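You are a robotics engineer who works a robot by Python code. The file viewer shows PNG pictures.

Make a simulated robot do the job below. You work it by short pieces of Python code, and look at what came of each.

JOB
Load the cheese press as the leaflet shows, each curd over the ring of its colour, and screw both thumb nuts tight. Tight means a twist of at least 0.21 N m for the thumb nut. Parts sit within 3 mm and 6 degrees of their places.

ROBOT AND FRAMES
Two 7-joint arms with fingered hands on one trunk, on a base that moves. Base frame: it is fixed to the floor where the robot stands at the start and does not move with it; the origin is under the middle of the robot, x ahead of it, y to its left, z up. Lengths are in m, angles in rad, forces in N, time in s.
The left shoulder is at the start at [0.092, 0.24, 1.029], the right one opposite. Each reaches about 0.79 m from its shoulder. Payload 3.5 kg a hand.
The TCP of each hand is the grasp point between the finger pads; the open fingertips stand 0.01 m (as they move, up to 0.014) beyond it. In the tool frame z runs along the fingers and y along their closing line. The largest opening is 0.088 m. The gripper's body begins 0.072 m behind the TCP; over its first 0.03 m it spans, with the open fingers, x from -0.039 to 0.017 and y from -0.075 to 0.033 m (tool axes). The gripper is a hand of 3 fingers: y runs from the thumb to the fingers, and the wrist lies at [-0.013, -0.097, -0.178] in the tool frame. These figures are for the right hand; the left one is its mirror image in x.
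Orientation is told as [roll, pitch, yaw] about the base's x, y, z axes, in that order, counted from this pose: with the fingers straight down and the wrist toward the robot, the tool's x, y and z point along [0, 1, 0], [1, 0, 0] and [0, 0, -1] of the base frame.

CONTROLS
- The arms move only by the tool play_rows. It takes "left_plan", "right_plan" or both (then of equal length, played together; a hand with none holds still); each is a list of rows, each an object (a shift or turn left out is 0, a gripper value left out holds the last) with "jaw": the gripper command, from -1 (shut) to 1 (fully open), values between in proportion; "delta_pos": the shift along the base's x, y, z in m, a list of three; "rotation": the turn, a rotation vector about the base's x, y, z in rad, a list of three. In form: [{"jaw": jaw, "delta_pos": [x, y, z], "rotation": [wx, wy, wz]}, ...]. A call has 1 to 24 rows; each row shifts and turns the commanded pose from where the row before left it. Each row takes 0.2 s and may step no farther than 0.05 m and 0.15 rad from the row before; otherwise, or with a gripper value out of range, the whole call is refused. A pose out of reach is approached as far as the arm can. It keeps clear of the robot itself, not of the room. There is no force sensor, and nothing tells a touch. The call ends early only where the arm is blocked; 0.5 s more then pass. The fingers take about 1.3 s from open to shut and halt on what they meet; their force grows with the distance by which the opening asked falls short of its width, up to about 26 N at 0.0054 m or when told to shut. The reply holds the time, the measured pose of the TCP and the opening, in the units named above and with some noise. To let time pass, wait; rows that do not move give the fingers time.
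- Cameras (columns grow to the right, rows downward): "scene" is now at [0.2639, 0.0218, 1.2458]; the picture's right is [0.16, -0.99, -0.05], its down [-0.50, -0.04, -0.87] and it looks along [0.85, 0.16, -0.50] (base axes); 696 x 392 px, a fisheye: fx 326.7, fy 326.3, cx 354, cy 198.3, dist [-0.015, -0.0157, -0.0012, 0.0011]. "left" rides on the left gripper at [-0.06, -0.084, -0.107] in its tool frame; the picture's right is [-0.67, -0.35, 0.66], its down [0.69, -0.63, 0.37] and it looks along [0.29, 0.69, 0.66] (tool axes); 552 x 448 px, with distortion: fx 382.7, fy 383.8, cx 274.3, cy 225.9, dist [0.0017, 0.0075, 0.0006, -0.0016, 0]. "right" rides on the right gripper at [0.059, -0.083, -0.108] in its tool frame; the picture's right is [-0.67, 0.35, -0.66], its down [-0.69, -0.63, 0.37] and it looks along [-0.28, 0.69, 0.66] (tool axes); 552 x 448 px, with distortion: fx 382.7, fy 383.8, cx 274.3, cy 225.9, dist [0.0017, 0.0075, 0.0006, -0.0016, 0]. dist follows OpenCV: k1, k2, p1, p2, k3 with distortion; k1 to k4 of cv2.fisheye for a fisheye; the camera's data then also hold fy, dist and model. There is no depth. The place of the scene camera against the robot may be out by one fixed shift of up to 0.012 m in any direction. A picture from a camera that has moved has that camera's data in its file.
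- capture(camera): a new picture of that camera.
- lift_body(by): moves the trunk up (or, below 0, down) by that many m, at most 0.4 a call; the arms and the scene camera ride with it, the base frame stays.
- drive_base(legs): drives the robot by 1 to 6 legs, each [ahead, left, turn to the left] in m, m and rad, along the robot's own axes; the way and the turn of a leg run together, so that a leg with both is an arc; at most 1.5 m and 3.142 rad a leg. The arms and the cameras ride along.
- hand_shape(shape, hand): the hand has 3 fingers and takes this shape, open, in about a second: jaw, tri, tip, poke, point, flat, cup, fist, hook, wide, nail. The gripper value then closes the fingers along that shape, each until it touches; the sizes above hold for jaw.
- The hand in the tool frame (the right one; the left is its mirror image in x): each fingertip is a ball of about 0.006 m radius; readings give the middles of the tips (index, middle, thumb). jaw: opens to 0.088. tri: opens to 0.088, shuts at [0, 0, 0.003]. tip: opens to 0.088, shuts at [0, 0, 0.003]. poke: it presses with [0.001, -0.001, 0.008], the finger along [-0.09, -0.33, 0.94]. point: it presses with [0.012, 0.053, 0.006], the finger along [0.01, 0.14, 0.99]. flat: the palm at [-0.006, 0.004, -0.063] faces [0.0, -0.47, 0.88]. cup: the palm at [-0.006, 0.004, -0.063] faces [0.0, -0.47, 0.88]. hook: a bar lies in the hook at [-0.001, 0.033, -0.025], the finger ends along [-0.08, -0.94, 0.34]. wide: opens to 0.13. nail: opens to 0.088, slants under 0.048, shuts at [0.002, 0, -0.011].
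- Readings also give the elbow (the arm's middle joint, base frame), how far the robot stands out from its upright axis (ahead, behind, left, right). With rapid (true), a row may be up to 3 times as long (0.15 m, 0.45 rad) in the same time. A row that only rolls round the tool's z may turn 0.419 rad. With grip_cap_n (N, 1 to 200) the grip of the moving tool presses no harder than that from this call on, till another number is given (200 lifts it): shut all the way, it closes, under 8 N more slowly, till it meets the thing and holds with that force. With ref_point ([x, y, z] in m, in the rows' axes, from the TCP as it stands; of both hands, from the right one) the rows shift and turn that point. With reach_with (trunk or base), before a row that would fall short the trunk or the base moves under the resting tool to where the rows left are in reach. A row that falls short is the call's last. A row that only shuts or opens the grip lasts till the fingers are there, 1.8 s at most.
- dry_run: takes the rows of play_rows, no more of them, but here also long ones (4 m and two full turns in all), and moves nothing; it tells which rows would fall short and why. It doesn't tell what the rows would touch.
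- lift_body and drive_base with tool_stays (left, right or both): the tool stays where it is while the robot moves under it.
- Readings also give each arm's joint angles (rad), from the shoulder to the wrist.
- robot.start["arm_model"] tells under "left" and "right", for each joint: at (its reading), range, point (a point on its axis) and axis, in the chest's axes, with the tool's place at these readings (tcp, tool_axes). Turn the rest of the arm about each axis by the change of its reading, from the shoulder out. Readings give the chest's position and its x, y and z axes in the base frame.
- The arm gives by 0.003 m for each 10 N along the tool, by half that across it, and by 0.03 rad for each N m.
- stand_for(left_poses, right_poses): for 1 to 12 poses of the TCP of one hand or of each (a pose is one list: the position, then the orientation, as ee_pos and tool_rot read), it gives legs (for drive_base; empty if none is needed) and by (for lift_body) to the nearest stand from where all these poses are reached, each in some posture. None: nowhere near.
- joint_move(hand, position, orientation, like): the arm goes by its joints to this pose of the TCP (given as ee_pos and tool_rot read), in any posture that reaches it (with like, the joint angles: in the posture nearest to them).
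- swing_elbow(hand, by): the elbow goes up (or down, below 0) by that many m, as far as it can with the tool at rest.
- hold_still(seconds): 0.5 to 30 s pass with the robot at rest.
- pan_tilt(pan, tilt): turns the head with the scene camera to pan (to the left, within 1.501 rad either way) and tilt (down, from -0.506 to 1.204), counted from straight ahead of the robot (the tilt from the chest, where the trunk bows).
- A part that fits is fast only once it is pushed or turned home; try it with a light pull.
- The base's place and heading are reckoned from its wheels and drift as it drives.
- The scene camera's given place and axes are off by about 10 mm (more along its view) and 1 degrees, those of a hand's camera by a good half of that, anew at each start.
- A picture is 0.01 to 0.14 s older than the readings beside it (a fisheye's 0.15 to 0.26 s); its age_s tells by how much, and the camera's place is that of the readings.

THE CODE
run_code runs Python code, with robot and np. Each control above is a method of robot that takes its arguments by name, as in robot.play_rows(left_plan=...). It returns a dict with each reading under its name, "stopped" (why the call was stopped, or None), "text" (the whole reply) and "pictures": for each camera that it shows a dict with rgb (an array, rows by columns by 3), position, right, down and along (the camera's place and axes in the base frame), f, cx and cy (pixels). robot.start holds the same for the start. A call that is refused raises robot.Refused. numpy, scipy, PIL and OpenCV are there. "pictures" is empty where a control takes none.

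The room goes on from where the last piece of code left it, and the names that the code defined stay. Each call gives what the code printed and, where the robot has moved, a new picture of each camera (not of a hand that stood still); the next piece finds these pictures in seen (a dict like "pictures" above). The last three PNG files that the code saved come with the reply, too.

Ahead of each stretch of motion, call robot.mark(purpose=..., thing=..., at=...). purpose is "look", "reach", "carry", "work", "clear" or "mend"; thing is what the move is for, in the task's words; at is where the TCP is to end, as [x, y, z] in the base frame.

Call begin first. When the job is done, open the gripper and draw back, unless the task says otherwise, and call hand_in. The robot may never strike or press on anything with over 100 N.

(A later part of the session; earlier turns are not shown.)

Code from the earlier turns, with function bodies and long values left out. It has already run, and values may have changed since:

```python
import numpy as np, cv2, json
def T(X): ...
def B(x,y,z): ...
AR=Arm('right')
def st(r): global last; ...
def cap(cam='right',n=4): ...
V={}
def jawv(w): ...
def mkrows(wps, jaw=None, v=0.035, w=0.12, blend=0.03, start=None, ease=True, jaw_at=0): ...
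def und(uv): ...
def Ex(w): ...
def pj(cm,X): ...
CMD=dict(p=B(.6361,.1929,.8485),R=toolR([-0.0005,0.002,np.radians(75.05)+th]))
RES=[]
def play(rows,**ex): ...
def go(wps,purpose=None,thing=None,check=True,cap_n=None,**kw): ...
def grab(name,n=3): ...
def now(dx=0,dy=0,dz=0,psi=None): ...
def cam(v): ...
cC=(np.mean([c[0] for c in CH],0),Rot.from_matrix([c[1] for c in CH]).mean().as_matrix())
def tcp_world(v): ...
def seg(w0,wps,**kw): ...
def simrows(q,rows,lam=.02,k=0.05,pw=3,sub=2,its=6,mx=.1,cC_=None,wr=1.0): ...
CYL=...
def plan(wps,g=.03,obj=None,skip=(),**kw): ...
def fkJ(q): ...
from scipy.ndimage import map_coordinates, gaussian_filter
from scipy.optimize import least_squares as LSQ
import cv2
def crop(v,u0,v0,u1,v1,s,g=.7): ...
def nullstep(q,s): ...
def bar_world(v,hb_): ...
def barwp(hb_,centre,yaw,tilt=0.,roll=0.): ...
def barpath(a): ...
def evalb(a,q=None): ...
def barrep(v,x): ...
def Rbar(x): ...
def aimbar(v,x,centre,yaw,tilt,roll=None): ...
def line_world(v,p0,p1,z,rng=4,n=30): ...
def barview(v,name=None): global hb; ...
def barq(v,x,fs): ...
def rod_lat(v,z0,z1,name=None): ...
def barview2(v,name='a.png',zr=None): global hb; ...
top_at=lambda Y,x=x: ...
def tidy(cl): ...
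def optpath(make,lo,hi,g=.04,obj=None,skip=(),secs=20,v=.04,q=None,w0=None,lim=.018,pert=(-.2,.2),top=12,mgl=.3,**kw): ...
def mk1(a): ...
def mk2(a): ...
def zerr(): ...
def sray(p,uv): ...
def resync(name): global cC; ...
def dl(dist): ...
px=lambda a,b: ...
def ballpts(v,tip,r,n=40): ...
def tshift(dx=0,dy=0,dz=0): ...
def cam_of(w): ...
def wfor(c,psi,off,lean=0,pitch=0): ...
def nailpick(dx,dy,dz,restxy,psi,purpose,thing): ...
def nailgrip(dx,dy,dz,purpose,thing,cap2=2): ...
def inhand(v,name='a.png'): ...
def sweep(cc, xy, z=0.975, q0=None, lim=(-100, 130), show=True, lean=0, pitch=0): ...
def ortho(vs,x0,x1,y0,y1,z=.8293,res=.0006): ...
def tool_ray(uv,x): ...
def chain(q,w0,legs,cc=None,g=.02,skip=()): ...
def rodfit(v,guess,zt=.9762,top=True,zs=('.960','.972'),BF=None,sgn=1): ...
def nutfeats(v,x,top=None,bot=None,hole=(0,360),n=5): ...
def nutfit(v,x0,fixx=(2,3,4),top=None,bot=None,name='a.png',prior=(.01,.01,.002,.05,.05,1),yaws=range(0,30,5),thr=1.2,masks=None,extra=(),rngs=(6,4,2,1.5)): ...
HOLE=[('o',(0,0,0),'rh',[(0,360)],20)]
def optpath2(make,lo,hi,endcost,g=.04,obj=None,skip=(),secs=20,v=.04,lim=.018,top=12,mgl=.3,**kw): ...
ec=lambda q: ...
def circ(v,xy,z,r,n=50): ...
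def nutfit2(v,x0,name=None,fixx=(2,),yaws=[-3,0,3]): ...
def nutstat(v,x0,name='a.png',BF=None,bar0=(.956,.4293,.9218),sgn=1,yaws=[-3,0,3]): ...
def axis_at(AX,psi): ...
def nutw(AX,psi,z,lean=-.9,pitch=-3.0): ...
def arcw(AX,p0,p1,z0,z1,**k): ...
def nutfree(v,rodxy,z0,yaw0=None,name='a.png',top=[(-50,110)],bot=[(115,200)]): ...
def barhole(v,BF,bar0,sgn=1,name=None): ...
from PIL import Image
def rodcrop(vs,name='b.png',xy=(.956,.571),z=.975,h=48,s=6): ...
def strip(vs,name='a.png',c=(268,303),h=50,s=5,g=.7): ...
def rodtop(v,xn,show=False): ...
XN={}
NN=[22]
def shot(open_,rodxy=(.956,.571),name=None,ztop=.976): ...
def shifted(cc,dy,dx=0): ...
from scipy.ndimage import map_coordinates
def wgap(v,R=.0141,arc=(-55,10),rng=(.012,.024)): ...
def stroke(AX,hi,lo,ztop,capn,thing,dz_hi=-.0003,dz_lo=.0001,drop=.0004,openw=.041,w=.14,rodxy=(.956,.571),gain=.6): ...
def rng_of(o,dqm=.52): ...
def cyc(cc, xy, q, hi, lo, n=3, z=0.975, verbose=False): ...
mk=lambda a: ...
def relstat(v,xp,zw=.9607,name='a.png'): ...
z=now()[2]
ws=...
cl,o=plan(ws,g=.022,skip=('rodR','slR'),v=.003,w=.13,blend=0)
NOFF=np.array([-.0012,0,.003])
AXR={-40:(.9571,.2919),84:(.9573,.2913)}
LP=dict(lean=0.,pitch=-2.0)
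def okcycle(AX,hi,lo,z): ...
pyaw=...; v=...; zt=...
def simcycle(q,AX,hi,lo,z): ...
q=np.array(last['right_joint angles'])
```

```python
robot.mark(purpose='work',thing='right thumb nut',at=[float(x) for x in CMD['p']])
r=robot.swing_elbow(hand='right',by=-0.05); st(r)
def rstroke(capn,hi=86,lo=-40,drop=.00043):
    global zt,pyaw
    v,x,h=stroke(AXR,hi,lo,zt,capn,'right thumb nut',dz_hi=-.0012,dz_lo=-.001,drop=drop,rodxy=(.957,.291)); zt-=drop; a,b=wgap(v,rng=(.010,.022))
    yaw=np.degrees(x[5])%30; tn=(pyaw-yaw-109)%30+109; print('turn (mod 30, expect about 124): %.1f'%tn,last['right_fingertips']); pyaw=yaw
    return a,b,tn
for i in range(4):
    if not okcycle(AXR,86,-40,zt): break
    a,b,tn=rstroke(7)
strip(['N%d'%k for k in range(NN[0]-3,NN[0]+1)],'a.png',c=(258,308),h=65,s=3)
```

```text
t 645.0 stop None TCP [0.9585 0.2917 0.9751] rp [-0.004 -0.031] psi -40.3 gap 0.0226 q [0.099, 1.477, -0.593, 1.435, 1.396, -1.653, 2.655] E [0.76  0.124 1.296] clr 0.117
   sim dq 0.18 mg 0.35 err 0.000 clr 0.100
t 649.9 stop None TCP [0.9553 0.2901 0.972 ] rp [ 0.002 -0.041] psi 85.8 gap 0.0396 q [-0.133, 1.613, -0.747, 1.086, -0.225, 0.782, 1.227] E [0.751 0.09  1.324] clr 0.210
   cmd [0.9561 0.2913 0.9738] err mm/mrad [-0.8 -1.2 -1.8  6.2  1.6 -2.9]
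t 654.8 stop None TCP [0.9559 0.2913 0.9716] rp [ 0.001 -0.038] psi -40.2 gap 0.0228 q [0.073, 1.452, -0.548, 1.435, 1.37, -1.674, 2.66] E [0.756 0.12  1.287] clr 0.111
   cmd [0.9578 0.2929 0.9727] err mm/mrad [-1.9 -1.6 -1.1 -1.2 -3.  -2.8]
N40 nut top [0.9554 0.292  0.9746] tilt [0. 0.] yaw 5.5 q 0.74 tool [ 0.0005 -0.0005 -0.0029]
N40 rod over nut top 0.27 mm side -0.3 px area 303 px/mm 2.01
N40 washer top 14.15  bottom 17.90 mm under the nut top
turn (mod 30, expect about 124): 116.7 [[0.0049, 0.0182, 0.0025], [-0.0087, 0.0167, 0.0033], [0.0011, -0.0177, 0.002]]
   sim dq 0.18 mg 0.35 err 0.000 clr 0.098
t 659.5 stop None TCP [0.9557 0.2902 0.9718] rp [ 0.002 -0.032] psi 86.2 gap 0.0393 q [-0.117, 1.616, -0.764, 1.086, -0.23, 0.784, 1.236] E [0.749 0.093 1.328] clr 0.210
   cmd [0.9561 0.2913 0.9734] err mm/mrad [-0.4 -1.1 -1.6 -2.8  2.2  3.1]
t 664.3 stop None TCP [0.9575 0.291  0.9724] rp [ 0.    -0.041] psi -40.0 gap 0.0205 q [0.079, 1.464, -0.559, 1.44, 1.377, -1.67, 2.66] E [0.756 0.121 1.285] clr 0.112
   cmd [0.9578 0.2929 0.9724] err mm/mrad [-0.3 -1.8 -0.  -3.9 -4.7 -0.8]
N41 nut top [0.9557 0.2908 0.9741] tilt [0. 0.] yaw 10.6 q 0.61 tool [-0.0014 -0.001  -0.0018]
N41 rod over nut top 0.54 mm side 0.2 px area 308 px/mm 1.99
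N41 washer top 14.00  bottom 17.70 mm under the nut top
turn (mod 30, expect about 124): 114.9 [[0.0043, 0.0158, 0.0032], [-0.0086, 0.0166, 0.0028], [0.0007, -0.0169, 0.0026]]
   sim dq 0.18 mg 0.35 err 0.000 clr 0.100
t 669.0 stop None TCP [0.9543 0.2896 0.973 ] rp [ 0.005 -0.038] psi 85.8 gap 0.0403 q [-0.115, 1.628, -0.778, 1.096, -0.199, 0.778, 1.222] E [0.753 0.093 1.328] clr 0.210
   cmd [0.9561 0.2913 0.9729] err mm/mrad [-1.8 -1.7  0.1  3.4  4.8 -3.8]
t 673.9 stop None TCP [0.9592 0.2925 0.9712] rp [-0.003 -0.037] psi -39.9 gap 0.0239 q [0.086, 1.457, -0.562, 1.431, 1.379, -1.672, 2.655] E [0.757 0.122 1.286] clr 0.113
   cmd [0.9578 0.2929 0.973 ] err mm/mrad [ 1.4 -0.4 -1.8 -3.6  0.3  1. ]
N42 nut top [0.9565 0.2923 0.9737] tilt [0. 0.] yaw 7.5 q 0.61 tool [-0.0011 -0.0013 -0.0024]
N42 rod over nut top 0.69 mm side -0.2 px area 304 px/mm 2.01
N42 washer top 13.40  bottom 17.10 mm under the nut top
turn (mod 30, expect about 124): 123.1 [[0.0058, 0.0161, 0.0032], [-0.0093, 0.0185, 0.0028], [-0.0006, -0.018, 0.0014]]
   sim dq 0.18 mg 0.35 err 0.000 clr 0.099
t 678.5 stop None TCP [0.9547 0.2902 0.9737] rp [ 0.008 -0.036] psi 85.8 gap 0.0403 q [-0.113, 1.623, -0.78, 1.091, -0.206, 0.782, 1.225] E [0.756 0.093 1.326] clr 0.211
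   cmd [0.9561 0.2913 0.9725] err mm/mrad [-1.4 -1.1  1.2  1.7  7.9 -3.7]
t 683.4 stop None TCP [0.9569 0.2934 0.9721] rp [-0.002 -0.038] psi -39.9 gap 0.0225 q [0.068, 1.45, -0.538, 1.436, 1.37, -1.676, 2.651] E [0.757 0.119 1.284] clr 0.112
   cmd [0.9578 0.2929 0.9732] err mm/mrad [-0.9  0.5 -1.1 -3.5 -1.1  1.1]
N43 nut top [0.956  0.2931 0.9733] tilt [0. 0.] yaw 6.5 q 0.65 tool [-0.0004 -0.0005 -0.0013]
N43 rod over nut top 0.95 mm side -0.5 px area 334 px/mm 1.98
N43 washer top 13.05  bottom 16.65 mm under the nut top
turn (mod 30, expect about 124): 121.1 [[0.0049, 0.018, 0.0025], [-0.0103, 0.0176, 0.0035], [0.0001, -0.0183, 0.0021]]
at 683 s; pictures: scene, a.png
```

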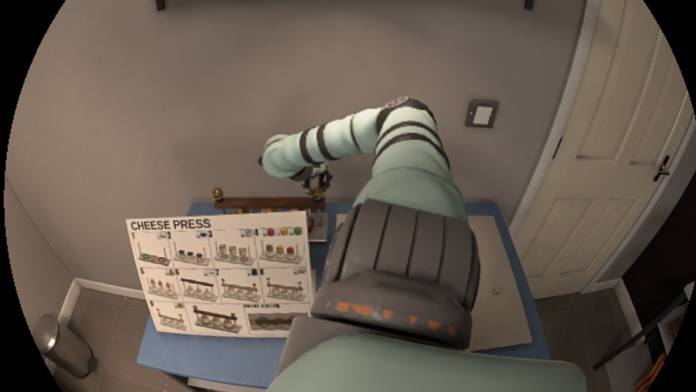

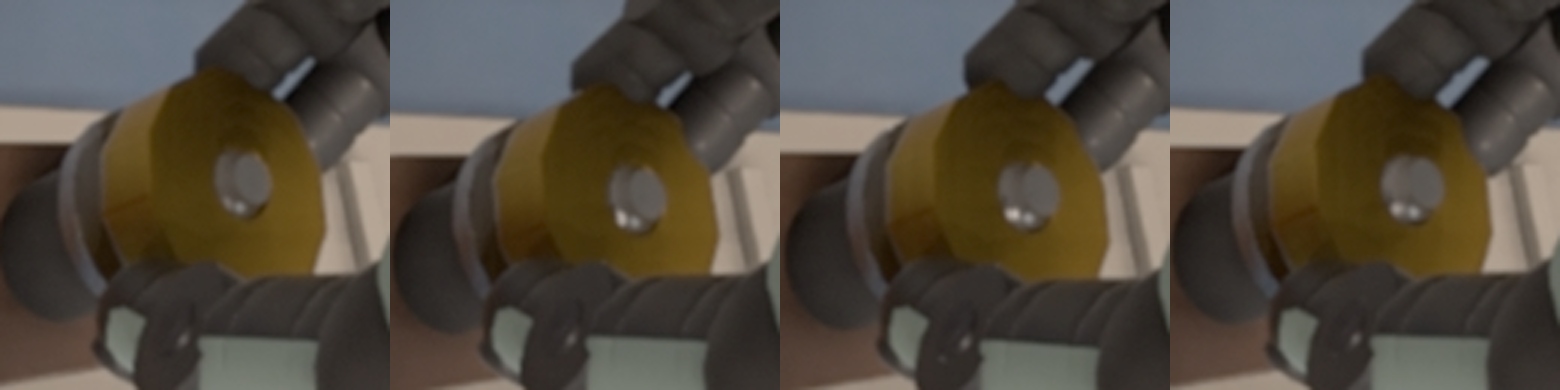

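```python
def snap(open_,rodxy,ztop,name=None):
    NN[0]+=1; v='N%d'%NN[0]; grab(v); V[v]['contact']=not open_
    x=nutfit(v,np.r_[rodxy,ztop,0,0],yaws=range(0,30,3),top=[(-75,115)] if open_ else [(-75,-30),(45,115)],bot=[(115,175)],fixx=(2,3,4),prior=(.003,.003,.0005,.1,.1,1),extra=HOLE if False else [],name=name)
    XN[v]=x; R_=tcp_world(v)[1]; psi=np.degrees(np.arctan2(R_[1,1],R_[0,1]))
    print('    psi %.1f nut yaw in hand %.1f'%(psi,(np.degrees(x[5])-psi)%30),'tips',V[v]['tips'].round(4).tolist()); return v
def tstroke(AX,hi,los,ztop,capn,thing,rodxy,dz=-.0012,openw=.041,w=.12,gain=.6):
    z_now=T(CMD['p'])[2]; psi_now=now()[3]; vs=[]
    robot.mark(purpose='reach',thing=thing,at=[float(x) for x in B(*nutw(AX,hi,ztop+dz,**LP)[:3])])
    play([{'jaw':jawv(openw)}]); vs.append(snap(True,rodxy,ztop))
    play(mkrows(arcw(AX,psi_now,hi,z_now,ztop+dz,**LP),start=(CMD['p'],CMD['R']),v=.005,w=.148,blend=0))
    CMD['p']=CMD['p']+np.array([0,0,gain*(RES[-1][2]+.0004)]); z_now=T(CMD['p'])[2]
    robot.mark(purpose='work',thing=thing,at=[float(x) for x in B(*nutw(AX,los[-1],z_now,**LP)[:3])])
    play([{'jaw':-1.0}],grip_cap_n=capn); vs.append(snap(False,rodxy,ztop)); p0=hi
    for lo in los:
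        play(mkrows(arcw(AX,p0,lo,z_now,z_now-.000003*(p0-lo),**LP),start=(CMD['p'],CMD['R']),v=.003,w=w,blend=0)); z_now=T(CMD['p'])[2]; p0=lo
        vs.append(snap(False,rodxy,ztop))
    return vs
okcycle(AXR,86,-40,zt)
vs=tstroke(AXR,86,[-40],zt,10,'right thumb nut',(.957,.291)); zt-=.0004; wgap(vs[-1],rng=(.010,.022))
strip(['N43']+vs,'a.png',c=(258,308),h=65,s=3)
```

```text
sim dq 0.18 mg 0.36 err 0.000 clr 0.097
t 684.8 stop None TCP [0.9548 0.2929 0.9743] rp [ 0.    -0.038] psi -39.9 gap 0.0383 q [0.068, 1.452, -0.538, 1.438, 1.37, -1.676, 2.653] E [0.758 0.123 1.284] clr 0.111
   cmd [0.9578 0.2929 0.9732] err mm/mrad [-3.  -0.   1.1 -2.  -2.4  2.2]
N44 nut top [0.9561 0.2912 0.9733] tilt [0. 0.] yaw 5.7 q 0.67 tool [-0.0008  0.001   0.0001]
    psi -39.9 nut yaw in hand 15.6 tips [[0.0051, 0.0259, 0.004], [-0.0098, 0.026, 0.0025], [0.0005, -0.0275, 0.003]]
t 688.4 stop None TCP [0.9566 0.2893 0.9708] rp [ 0.004 -0.04 ] psi 85.8 gap 0.0385 q [-0.086, 1.627, -0.826, 1.087, -0.168, 0.782, 1.199] E [0.753 0.095 1.332] clr 0.211
   cmd [0.9561 0.2913 0.9721] err mm/mrad [ 0.5 -1.9 -1.3  5.4  3.6 -3.8]
t 689.6 stop None TCP [0.956  0.2896 0.9707] rp [ 0.005 -0.038] psi 85.5 gap 0.0223 q [-0.087, 1.627, -0.824, 1.089, -0.166, 0.777, 1.201] E [0.753 0.095 1.332] clr 0.211
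   cmd [0.9561 0.2913 0.9716] err mm/mrad [-0.1 -1.7 -0.9  3.5  4.8 -7.8]
N45 nut top [0.9567 0.289  0.9733] tilt [0. 0.] yaw 6.4 q 0.55 tool [-0.0009 -0.0009 -0.0029]
    psi 85.6 nut yaw in hand 10.8 tips [[0.0046, 0.016, 0.0043], [-0.0093, 0.0172, 0.0025], [-0.0004, -0.0188, 0.0021]]
t 694.0 stop None TCP [0.9578 0.2926 0.9717] rp [-0.004 -0.035] psi -39.9 gap 0.0206 q [0.059, 1.449, -0.52, 1.436, 1.37, -1.684, 2.648] E [0.758 0.121 1.282] clr 0.112
   cmd [0.9578 0.2929 0.9712] err mm/mrad [-0.  -0.3  0.5 -3.1  2.5  2. ]
N46 nut top [0.9555 0.2911 0.9733] tilt [0. 0.] yaw 7.8 q 0.40 tool [-0.0021 -0.0007 -0.0019]
    psi -39.9 nut yaw in hand 17.7 tips [[0.0054, 0.0149, 0.0034], [-0.0093, 0.0172, 0.0025], [-0.0004, -0.0166, 0.0019]]
N46 washer top 12.75  bottom 16.05 mm under the nut top
at 694 s; pictures: scene, a.png
```

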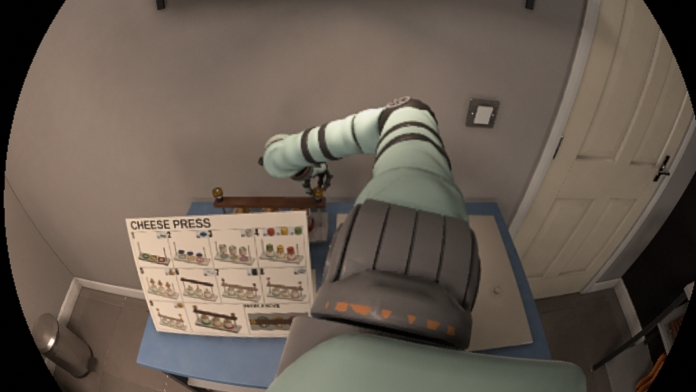

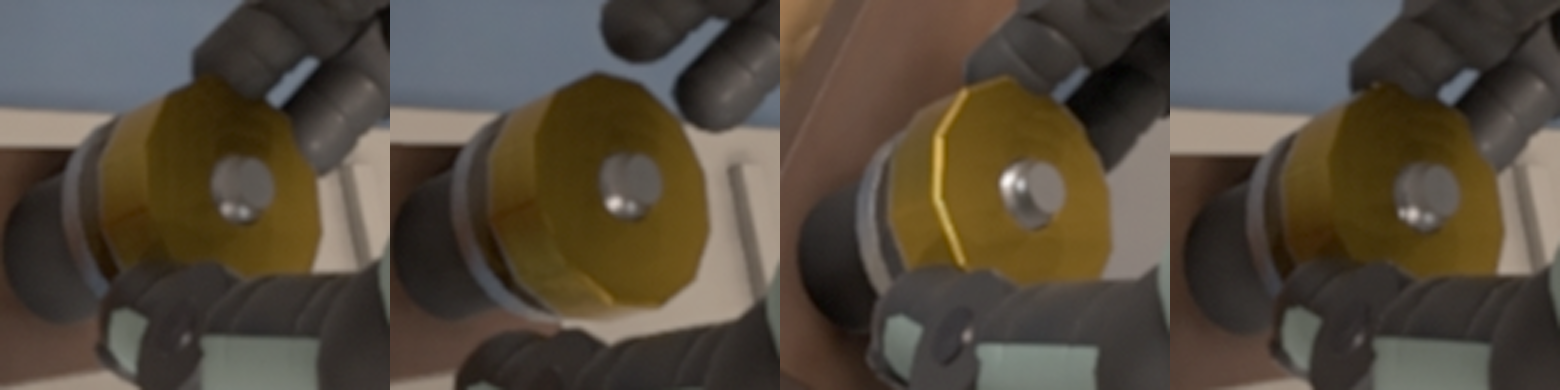

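```python
def protr(v,R=.0033,pr_=True):
    x=XN[v]; c=cam(v); e=c[1][:2]-x[:2]; a0=np.arctan2(e[1],e[0])+np.pi; aa=a0+np.radians(np.linspace(-40,40,15))
    im=gaussian_filter(V[v]['rgb'].astype(float),(.5,.5,0)); ch=im[...,2]/(im[...,0]+10); hs=np.arange(-.0005,.009,.00002); pr=[]
    for h in hs:
        uv=pj(c,np.c_[x[0]+R*np.cos(aa),x[1]+R*np.sin(aa),0*aa+x[2]+h]); pr.append(map_coordinates(ch,[uv[:,1],uv[:,0]],order=1).mean())
    g=np.gradient(gaussian_filter(np.array(pr),12)); h=hs[np.argmin(g)]
    if pr_: print(v,'rod stands out %.2f mm'%(h*1e3))
    return h*1e3
print([round(protr('N%d'%k,pr_=False),2) for k in range(23,36)])
print([round(protr('N%d'%k,pr_=False),2) for k in range(36,47)])
```

```text
[np.float64(0.06), np.float64(0.34), np.float64(0.76), np.float64(0.6), np.float64(0.88), np.float64(1.7), np.float64(2.22), np.float64(2.62), np.float64(2.88), np.float64(3.26), np.float64(3.64), np.float64(4.04), np.float64(4.54)]
[np.float64(0.22), np.float64(0.4), np.float64(0.46), np.float64(1.06), np.float64(1.94), np.float64(2.3), np.float64(2.72), np.float64(3.18), np.float64(3.08), np.float64(3.1), np.float64(3.78)]
at 694 s; pictures: none, as the robot has not moved
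```

```python
okcycle(AXR,86,-40,zt)
vs=tstroke(AXR,86,[40,0,-40],zt,10,'right thumb nut',(.957,.291)); zt-=.0004; wgap(vs[-1],rng=(.010,.022))
for v in vs: protr(v)
strip(vs,'a.png',c=(258,308),h=60,s=3)
```

```text
sim dq 0.18 mg 0.36 err 0.000 clr 0.100
t 695.4 stop None TCP [0.9559 0.2916 0.9716] rp [-0.002 -0.032] psi -39.8 gap 0.041 q [0.059, 1.447, -0.522, 1.438, 1.37, -1.681, 2.648] E [0.758 0.121 1.282] clr 0.111
   cmd [0.9578 0.2929 0.9712] err mm/mrad [-1.9 -1.3  0.4  0.3  3.5  3.1]
N47 nut top [0.9569 0.2918 0.9729] tilt [0. 0.] yaw 10.6 q 0.69 tool [ 0.0002  0.0007 -0.0018]
    psi -39.9 nut yaw in hand 20.5 tips [[0.0045, 0.0264, 0.003], [-0.0097, 0.0254, 0.0032], [-0.0004, -0.0267, 0.0024]]
t 699.0 stop None TCP [0.9553 0.2898 0.9708] rp [ 0.005 -0.04 ] psi 86.1 gap 0.0408 q [-0.089, 1.628, -0.82, 1.089, -0.173, 0.785, 1.196] E [0.752 0.096 1.327] clr 0.210
   cmd [0.9561 0.2913 0.9717] err mm/mrad [-0.7 -1.5 -0.9  5.4  4.6  2.2]
t 700.3 stop None TCP [0.9549 0.2898 0.9706] rp [ 0.005 -0.038] psi 86.0 gap 0.0239 q [-0.089, 1.628, -0.82, 1.091, -0.171, 0.782, 1.199] E [0.752 0.096 1.327] clr 0.210
   cmd [0.9561 0.2913 0.9714] err mm/mrad [-1.2 -1.5 -0.8  3.4  4.8  0.2]
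N48 nut top [0.9562 0.2895 0.9729] tilt [0. 0.] yaw 10.2 q 0.54 tool [-0.0014 -0.0005 -0.0021]
    psi 86.0 nut yaw in hand 14.2 tips [[0.0051, 0.0168, 0.0027], [-0.0097, 0.0165, 0.0026], [0.0004, -0.0187, 0.0022]]
t 702.3 stop None TCP [0.9555 0.2913 0.9712] rp [ 0.    -0.032] psi 39.8 gap 0.023 q [-0.426, 1.724, -0.49, 1.517, 0.569, -0.18, 1.614] E [0.753 0.08  1.361] clr 0.143
   cmd [0.9564 0.2924 0.9713] err mm/mrad [-0.9 -1.  -0.1 -1.9  2.2 -4.1]
N49 nut top [0.9558 0.2895 0.9729] tilt [0. 0.] yaw 24.7 q 0.61 tool [-0.0016 -0.0007 -0.0019]
    psi 39.8 nut yaw in hand 14.9 tips [[0.0048, 0.0165, 0.0033], [-0.0094, 0.0167, 0.0027], [0.0004, -0.0187, 0.0022]]
t 704.3 stop None TCP [0.9562 0.2931 0.9713] rp [ 0.    -0.036] psi 0.0 gap 0.0231 q [-0.232, 1.621, -0.49, 1.604, 0.946, -0.976, 2.135] E [0.751 0.084 1.333] clr 0.097
   cmd [0.9571 0.2929 0.9711] err mm/mrad [-0.8  0.2  0.2  0.  -1.1  0. ]
N50 nut top [0.9554 0.2907 0.9729] tilt [0. 0.] yaw 16.6 q 0.49 tool [-0.0021 -0.0007 -0.0019]
    psi 0.0 nut yaw in hand 16.6 tips [[0.0048, 0.0165, 0.0033], [-0.009, 0.0179, 0.0032], [0.0004, -0.0187, 0.0022]]
t 706.1 stop None TCP [0.9582 0.2926 0.9704] rp [-0.002 -0.036] psi -40.2 gap 0.0231 q [0.063, 1.429, -0.515, 1.422, 1.36, -1.691, 2.648] E [0.758 0.118 1.28 ] clr 0.111
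   cmd [0.9578 0.2929 0.971 ] err mm/mrad [ 0.4 -0.3 -0.6 -2.2  0.5 -2.9]
N51 nut top [0.9557 0.2918 0.9729] tilt [0. 0.] yaw 16.3 q 0.52 tool [-0.0015 -0.001  -0.0025]
    psi -40.2 nut yaw in hand 26.5 tips [[0.0071, 0.0157, 0.0027], [-0.009, 0.0179, 0.0032], [-0.0011, -0.0182, 0.0019]]
N51 washer top 12.40  bottom 15.75 mm under the nut top
N47 rod stands out 3.46 mm
N48 rod stands out 3.66 mm
N49 rod stands out 3.86 mm
N50 rod stands out 4.00 mm
N51 rod stands out 3.82 mm
at 706 s; pictures: scene, a.png
```

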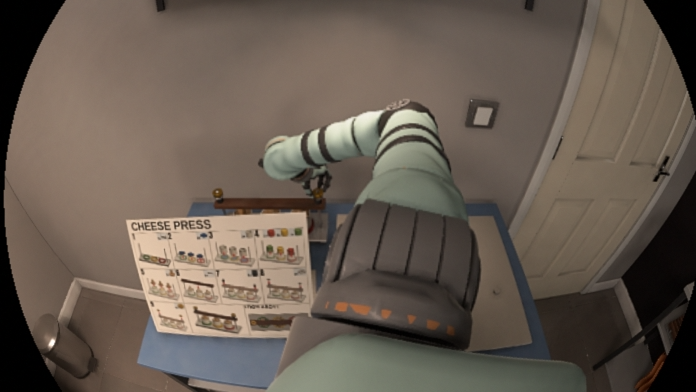

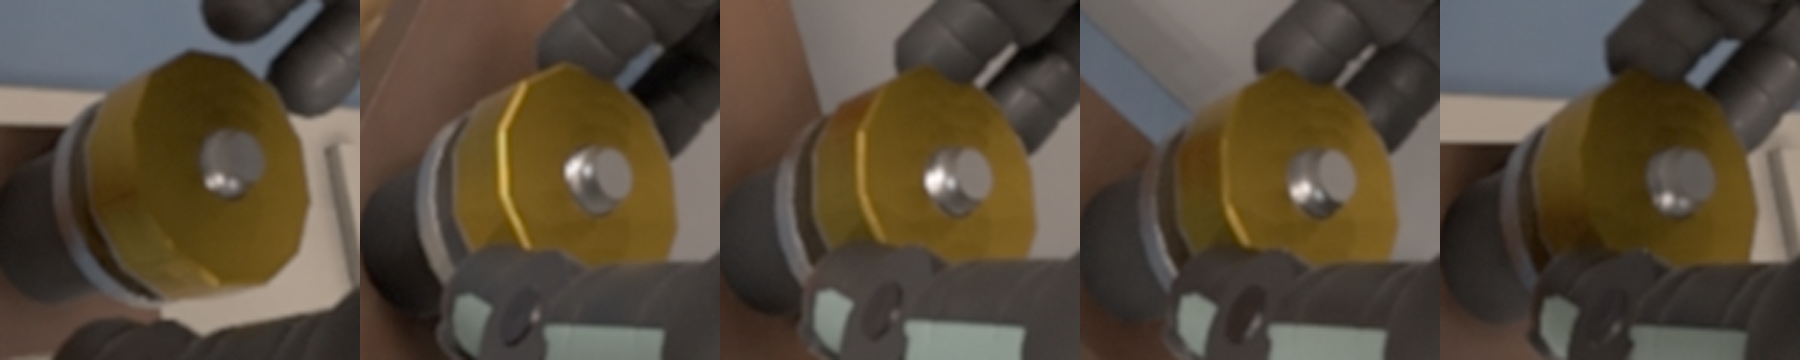

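```python
robot.mark(purpose='reach',thing='right thumb nut',at=[float(x) for x in B(*nutw(AXR,40,zt-.001,**LP)[:3])])
play([{'jaw':jawv(.041)}]); v=snap(True,(.957,.291),zt); protr(v); wgap(v,rng=(.010,.022))
Image.fromarray(np.hstack([crop('N51',0,0,552,448,1.5),crop(v,0,0,552,448,1.5)])).save('a.png')
```

```text
t 707.4 stop None TCP [0.9569 0.2911 0.9706] rp [-0.002 -0.038] psi -40.2 gap 0.0407 q [0.063, 1.429, -0.515, 1.422, 1.36, -1.693, 2.649] E [0.758 0.118 1.28 ] clr 0.110
   cmd [0.9578 0.2929 0.971 ] err mm/mrad [-0.9 -1.8 -0.4 -3.5 -1.1 -2.9]
N52 nut top [0.956  0.2919 0.9725] tilt [0. 0.] yaw 15.8 q 0.67 tool [-0.0002 -0.0006 -0.0016]
    psi -40.1 nut yaw in hand 25.9 tips [[0.0047, 0.0267, 0.003], [-0.0087, 0.0256, 0.0032], [0.0004, -0.0274, 0.002]]
N52 rod stands out 3.82 mm
N52 washer top 12.40  bottom 15.70 mm under the nut top
at 707 s; pictures: scene, right, a.png
```

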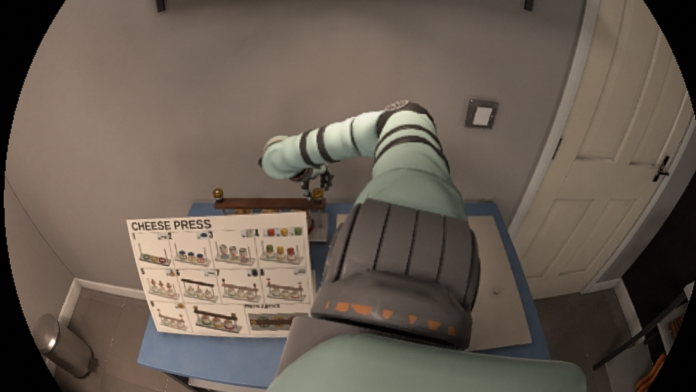

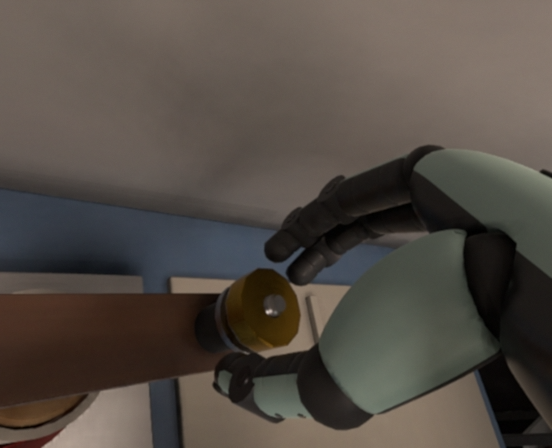

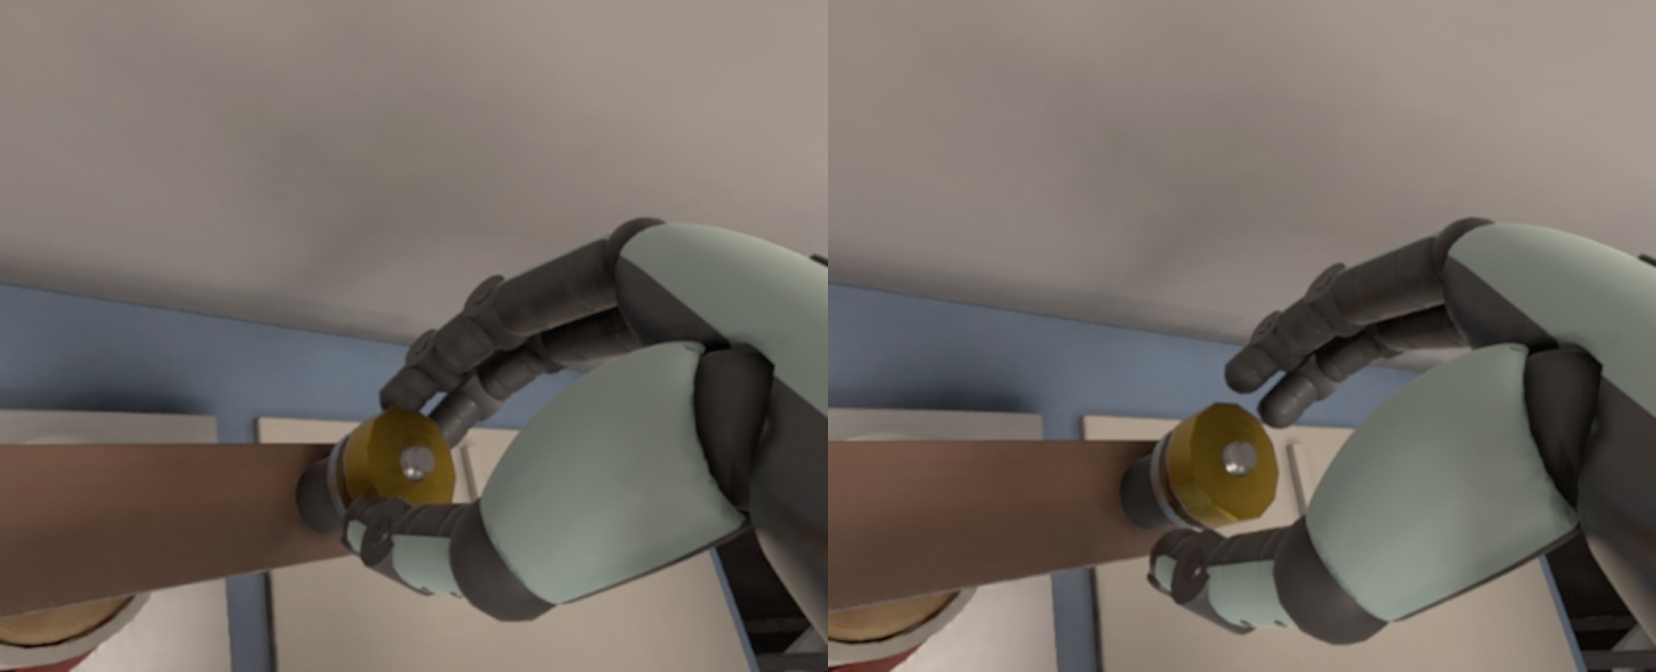

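```python
HM=np.zeros((448,552),np.uint8)
cv2.fillPoly(HM,[np.array([(190,300),(215,270),(250,228),(325,168),(425,135),(552,155),(552,448),(525,448),(495,365),(450,400),(385,440),(340,440),(300,430),(255,432),(200,400),(186,340)])],1)
def spring(va,vb,show=None):
    c=cam(vb); A=gaussian_filter(V[va]['rgb'].astype(float),(1.,1.,0)); Bm=gaussian_filter(V[vb]['rgb'].astype(float),(1.,1.,0))
    g=np.hypot(*np.gradient(Bm.mean(2))); g2=np.hypot(*np.gradient(Bm[...,2]-Bm[...,0])); vv,uu=np.nonzero((np.maximum(g,g2)>2.0)&(HM==0)); k=(uu>8)&(uu<543)&(vv>8)&(vv<439); uv=np.c_[uu,vv][k].astype(float)
    d=und(uv)@c[0].T; dn=d[:,2]<-.05; uv=uv[dn]; d=d[dn]
    at=lambda z:c[1]+d*((z-c[1][2])/d[:,2])[:,None]
    X=at(.829); on=(X[:,0]<1.075)&(X[:,1]>-.35)&(X[:,1]<.85); Xf=at(.2); X[~on]=Xf[~on]
    Xp=at(.837); m=(abs(Xp[:,0]-.956)<.06)&(abs(Xp[:,1]-.43)<.165); X[m]=Xp[m]
    for zz in np.arange(.84,.885,.004):
        Xm=at(zz); m=np.min([np.hypot(Xm[:,0]-CYL[n][0],Xm[:,1]-CYL[n][1]) for n in('mG','mY','mR')],0)<.034; X[m]=Xm[m]
    for zz in np.arange(.9225,.9365,.002):
        Xb=at(zz); m=(abs(Xb[:,0]-.956)<.019)&(abs(Xb[:,1]-.43)<.161); X[m]=Xb[m]
    tc=tcp_world(vb)[0]; Ib=np.stack([map_coordinates(Bm[...,j],[uv[:,1],uv[:,0]],order=1) for j in range(3)],1)
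    def res(p,img=A):
        Rr=Ex(p[3:6]); u=pj((Rr@c[0],tc+p[:3]+Rr@(c[1]-tc)),X)
        Ia=np.stack([map_coordinates(img[...,j],[u[:,1],u[:,0]],order=1,mode='nearest') for j in range(3)],1)
        return (Ia*(1+p[6:9])-Ib).ravel()
    p=np.zeros(9)
    for fs in (10,3): 
        so=LSQ(res,p,loss='cauchy',f_scale=fs,x_scale=1e-3,diff_step=None); p=so.x
    sd=np.sqrt(np.diag(np.linalg.inv(so.jac.T@so.jac)))*3*2
    print(va,'vs',vb,'n',len(X),'shift mm',np.round(p[:3]*1e3,2),'turn mrad',np.round(p[3:6]*1e3,2),'sd z %.2f'%(sd[5]*1e3),'rms %.1f'%np.median(abs(so.fun)),'-> twist %.2f N m'%(p[5]/.03)); return p
for a_,b_ in [('N43','N44'),('N46','N47'),('N51','N52'),('N21','N20'),('QD5','QD6')]: spring(a_,b_)
```

```text
N43 vs N44 n 9565 shift mm [ 0.57 -0.36 -0.61] turn mrad [ 0.01  0.17 -1.95] sd z 0.13 rms 0.9 -> twist -0.07 N m
N46 vs N47 n 9971 shift mm [ 2.07  0.6  -0.56] turn mrad [-1.8  -2.59 -2.84] sd z 0.14 rms 1.7 -> twist -0.09 N m
N51 vs N52 n 9642 shift mm [ 1.26  0.37 -1.19] turn mrad [-0.59  0.56  3.01] sd z 0.12 rms 1.3 -> twist 0.10 N m
N21 vs N20 n 14566 shift mm [0.25 1.25 0.05] turn mrad [ 0.3  -1.43 -0.49] sd z 0.05 rms 1.0 -> twist -0.02 N m
QD5 vs QD6 n 25471 shift mm [0.07 0.01 0.12] turn mrad [-0.49 -1.44  1.23] sd z 0.03 rms 0.6 -> twist 0.04 N m
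at 707 s; pictures: none, as the robot has not moved
```

```python
def tighten(AX,hi,lo,ztop,thing,rodxy,step=21,dz=-.0012,opened=True,capn=200,minturn=3):
    z_now=T(CMD['p'])[2]; psi_now=now()[3]; vs=[]
    robot.mark(purpose='reach',thing=thing,at=[float(x) for x in B(*nutw(AX,hi,ztop+dz,**LP)[:3])])
    if abs(psi_now-hi)>1:
        play(([] if opened else [{'jaw':jawv(.041)}])+mkrows(arcw(AX,psi_now,hi,z_now,ztop+dz,**LP),start=(CMD['p'],CMD['R']),v=.005,w=.148,blend=0))
        CMD['p']=CMD['p']+np.array([0,0,.6*(RES[-1][2]+.0004)])
    z_now=T(CMD['p'])[2]
    robot.mark(purpose='work',thing=thing,at=[float(x) for x in B(*nutw(AX,lo,z_now,**LP)[:3])])
    play([{'jaw':-1.0}],grip_cap_n=10); vs.append(snap(False,rodxy,ztop)); p0=hi; tot=0
    while p0-step>=lo-1:
        play(mkrows(arcw(AX,p0,p0-step,z_now,z_now,**LP),start=(CMD['p'],CMD['R']),v=.003,w=.09,blend=0,ease=False),grip_cap_n=capn); p0-=step
        vs.append(snap(False,rodxy,ztop)); d=(np.degrees(XN[vs[-2]][5]-XN[vs[-1]][5])+5)%30-5; tot+=d; print('    ==> nut turned %.1f of %d, in all %.1f'%(d,step,tot))
        if d<minturn: break
    return vs
okcycle(AXR,44,-40,zt)
vs=tighten(AXR,44,-40,zt,'right thumb nut',(.957,.291))
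strip(vs,'a.png',c=(262,308),h=60,s=3)
```

```text
sim dq 0.17 mg 0.35 err 0.000 clr 0.097
t 709.9 stop None TCP [0.9553 0.2903 0.9724] rp [-0.003 -0.033] psi 43.8 gap 0.041 q [-0.375, 1.723, -0.559, 1.487, 0.52, -0.101, 1.573] E [0.751 0.078 1.364] clr 0.150
   cmd [0.9563 0.2923 0.9713] err mm/mrad [-1.  -1.9  1.1 -3.5 -0.7 -4. ]
t 711.2 stop None TCP [0.9552 0.2901 0.9721] rp [ 0.002 -0.032] psi 43.9 gap 0.0248 q [-0.377, 1.724, -0.56, 1.485, 0.517, -0.091, 1.569] E [0.751 0.078 1.364] clr 0.151
   cmd [0.9563 0.2923 0.9722] err mm/mrad [-1.1 -2.1 -0.1 -0.6  3.5 -1.9]
N53 nut top [0.9563 0.2898 0.9725] tilt [0. 0.] yaw 12.5 q 0.45 tool [-0.0012  0.0003 -0.0002]
    psi 44.0 nut yaw in hand 28.5 tips [[0.005, 0.0172, 0.0028], [-0.009, 0.0179, 0.0026], [0.0002, -0.0176, 0.0018]]
t 712.7 stop None TCP [0.954  0.2925 0.9721] rp [ 0.001 -0.032] psi 23.0 gap 0.0194 q [-0.384, 1.689, -0.461, 1.583, 0.714, -0.524, 1.843] E [0.747 0.077 1.354] clr 0.117
   cmd [0.9566 0.2927 0.9722] err mm/mrad [-2.7 -0.2 -0.1 -0.2  3.1 -0.4]
N54 nut top [0.9544 0.2903 0.9725] tilt [0. 0.] yaw 4.5 q 0.49 tool [-0.0024 -0.0005 -0.0009]
    psi 23.0 nut yaw in hand 11.5 tips [[0.001, 0.017, 0.0026], [-0.0098, 0.0163, 0.0024], [-0.0033, -0.0166, 0.0012]]
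    ==> nut turned 8.0 of 21, in all 8.0
t 714.1 stop None TCP [0.956  0.2936 0.9715] rp [-0.001 -0.037] psi 2.6 gap 0.0192 q [-0.279, 1.616, -0.44, 1.607, 0.927, -0.944, 2.086] E [0.752 0.081 1.334] clr 0.097
   cmd [0.957  0.2929 0.9722] err mm/mrad [-1.   0.7 -0.7 -0.9 -2.1 10.1]
N55 nut top [0.9555 0.291  0.9725] tilt [0. 0.] yaw 16.2 q 0.48 tool [-0.0027 -0.0003 -0.0009]
    psi 2.5 nut yaw in hand 13.6 tips [[0.0018, 0.0161, 0.0028], [-0.0095, 0.0171, 0.0037], [-0.0054, -0.017, 0.002]]
    ==> nut turned 18.3 of 21, in all 26.3
t 715.6 stop None TCP [0.9585 0.29   0.9715] rp [ 0.002 -0.039] psi -19.3 gap 0.0083 q [-0.127, 1.518, -0.447, 1.555, 1.14, -1.356, 2.361] E [0.756 0.093 1.306] clr 0.100
   cmd [0.9574 0.293  0.9722] err mm/mrad [ 1.1 -3.  -0.7  0.5 -4.5 -4.3]
N56 nut top [0.9575 0.2919 0.9725] tilt [0. 0.] yaw 7.5 q 0.17 tool [ 0.0012 -0.0012 -0.0012]
    psi -19.2 nut yaw in hand 26.8 tips [[0.0037, 0.0057, 0.0014], [-0.0093, 0.009, 0.0024], [0.0099, 0.0055, -0.0033]]
    ==> nut turned 8.6 of 21, in all 34.9
t 717.4 stop None TCP [0.9595 0.2894 0.9735] rp [ 0.002 -0.04 ] psi -39.9 gap 0.0032 q [0.035, 1.419, -0.473, 1.429, 1.34, -1.705, 2.644] E [0.755 0.118 1.278] clr 0.112
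   cmd [0.9578 0.2929 0.9722] err mm/mrad [ 1.7 -3.5  1.3 -1.7 -5.2  1.2]
N57 nut top [0.9546 0.2907 0.9725] tilt [0. 0.] yaw 14.1 q 0.21 tool [-0.0021 -0.0045  0.0003]
    psi -39.9 nut yaw in hand 24.0 tips [[0.0039, 0.0023, 0.002], [-0.008, 0.0072, 0.0024], [0.0108, 0.0058, -0.0029]]
    ==> nut turned 23.5 of 21, in all 58.4
at 717 s; pictures: scene, right, a.png
```

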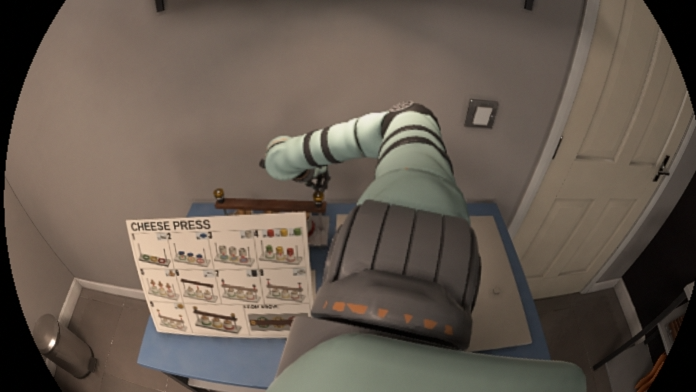

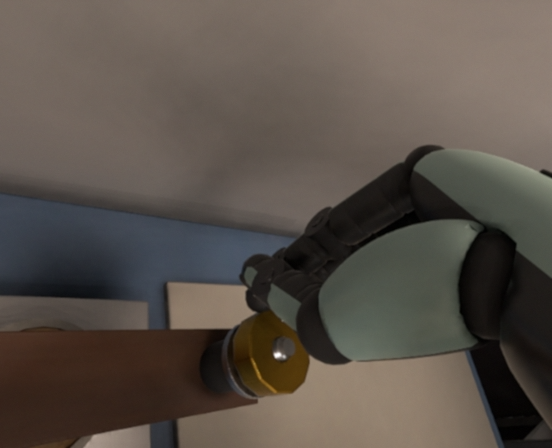

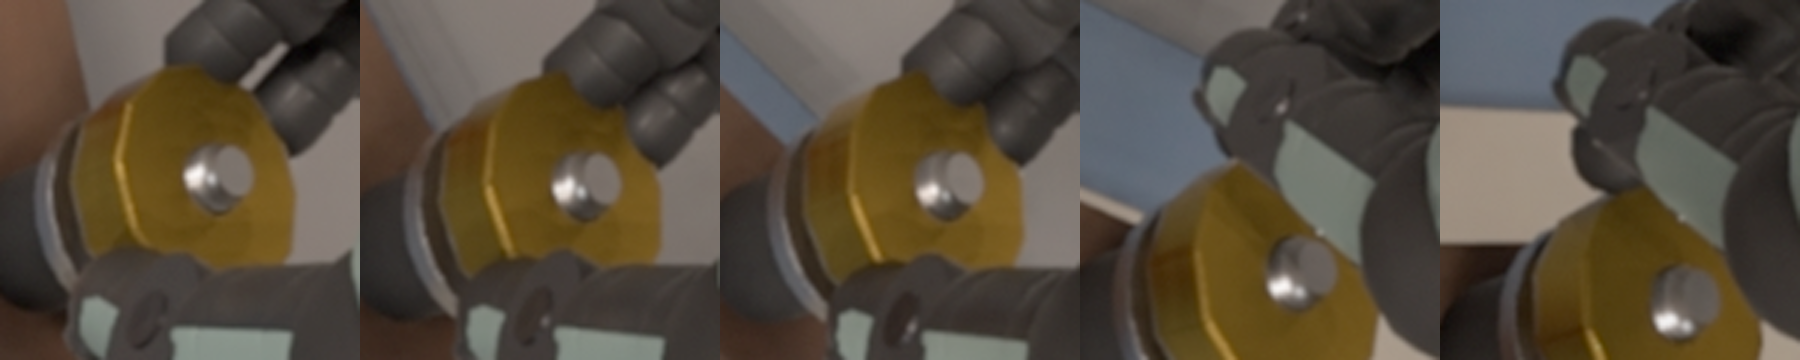

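```python
Image.fromarray(np.vstack([np.hstack([crop(a_,0,120,552,448,1.6) for a_ in p_]) for p_ in (('N53','N54'),('N55','N56'),('N52','N57'))])).save('a.png')
s=cap('scene',4); Image.fromarray(cv2.resize(s['rgb'][150:270,190:370].astype(np.uint8),None,fx=7,fy=7,interpolation=cv2.INTER_CUBIC)).save('b.png')
print(last['text'])
```

```text
time_s: 717.4
left_ee_pos: [-0.2164, 0.6955, 1.2728]
left_tool_rot: [0.002, -0.004, 1.58]
left_finger_gap: 0.0876
left_shape: jaw
left_fingertips: [[-0.0051, 0.0488, 0.0013], [0.009, 0.0495, 0.0032], [0.0005, -0.0499, 0.0021]]
left_joint angles: [-0.173, 2.271, 0.152, 2.012, 2.009, -0.778, 0.84]
left_elbow: [-0.3139, 0.3319, 1.5259]
right_ee_pos: [0.8378, 0.55, 0.9735]
right_tool_rot: [0.002, -0.04, -0.409]
right_finger_gap: 0.0032
right_shape: jaw
right_fingertips: [[0.0039, 0.0023, 0.002], [-0.008, 0.0072, 0.0024], [0.0108, 0.0058, -0.0029]]
right_joint angles: [0.035, 1.419, -0.473, 1.429, 1.34, -1.705, 2.644]
right_elbow: [0.6904, 0.3273, 1.2785]
right joints allow a turn about the tool's z of: [0.349, -1.571]
trunk travel left (down, up): [-0.407, 0.048]
robot x, y, heading: [0.1547, 0.2775, 1.585]
stands out: [0.484, 0.257, 0.542, 0.722]
chest position: [0.1582, 0.2503, 1.3352]
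chest axes: [[-0.0095, 0.9999, -0.0069], [-1.0, -0.0095, 0.0023], [0.0023, 0.0069, 1.0]]
head pan, tilt: [-1.302, 0.75]
at 717 s; pictures: a.png, b.png
```

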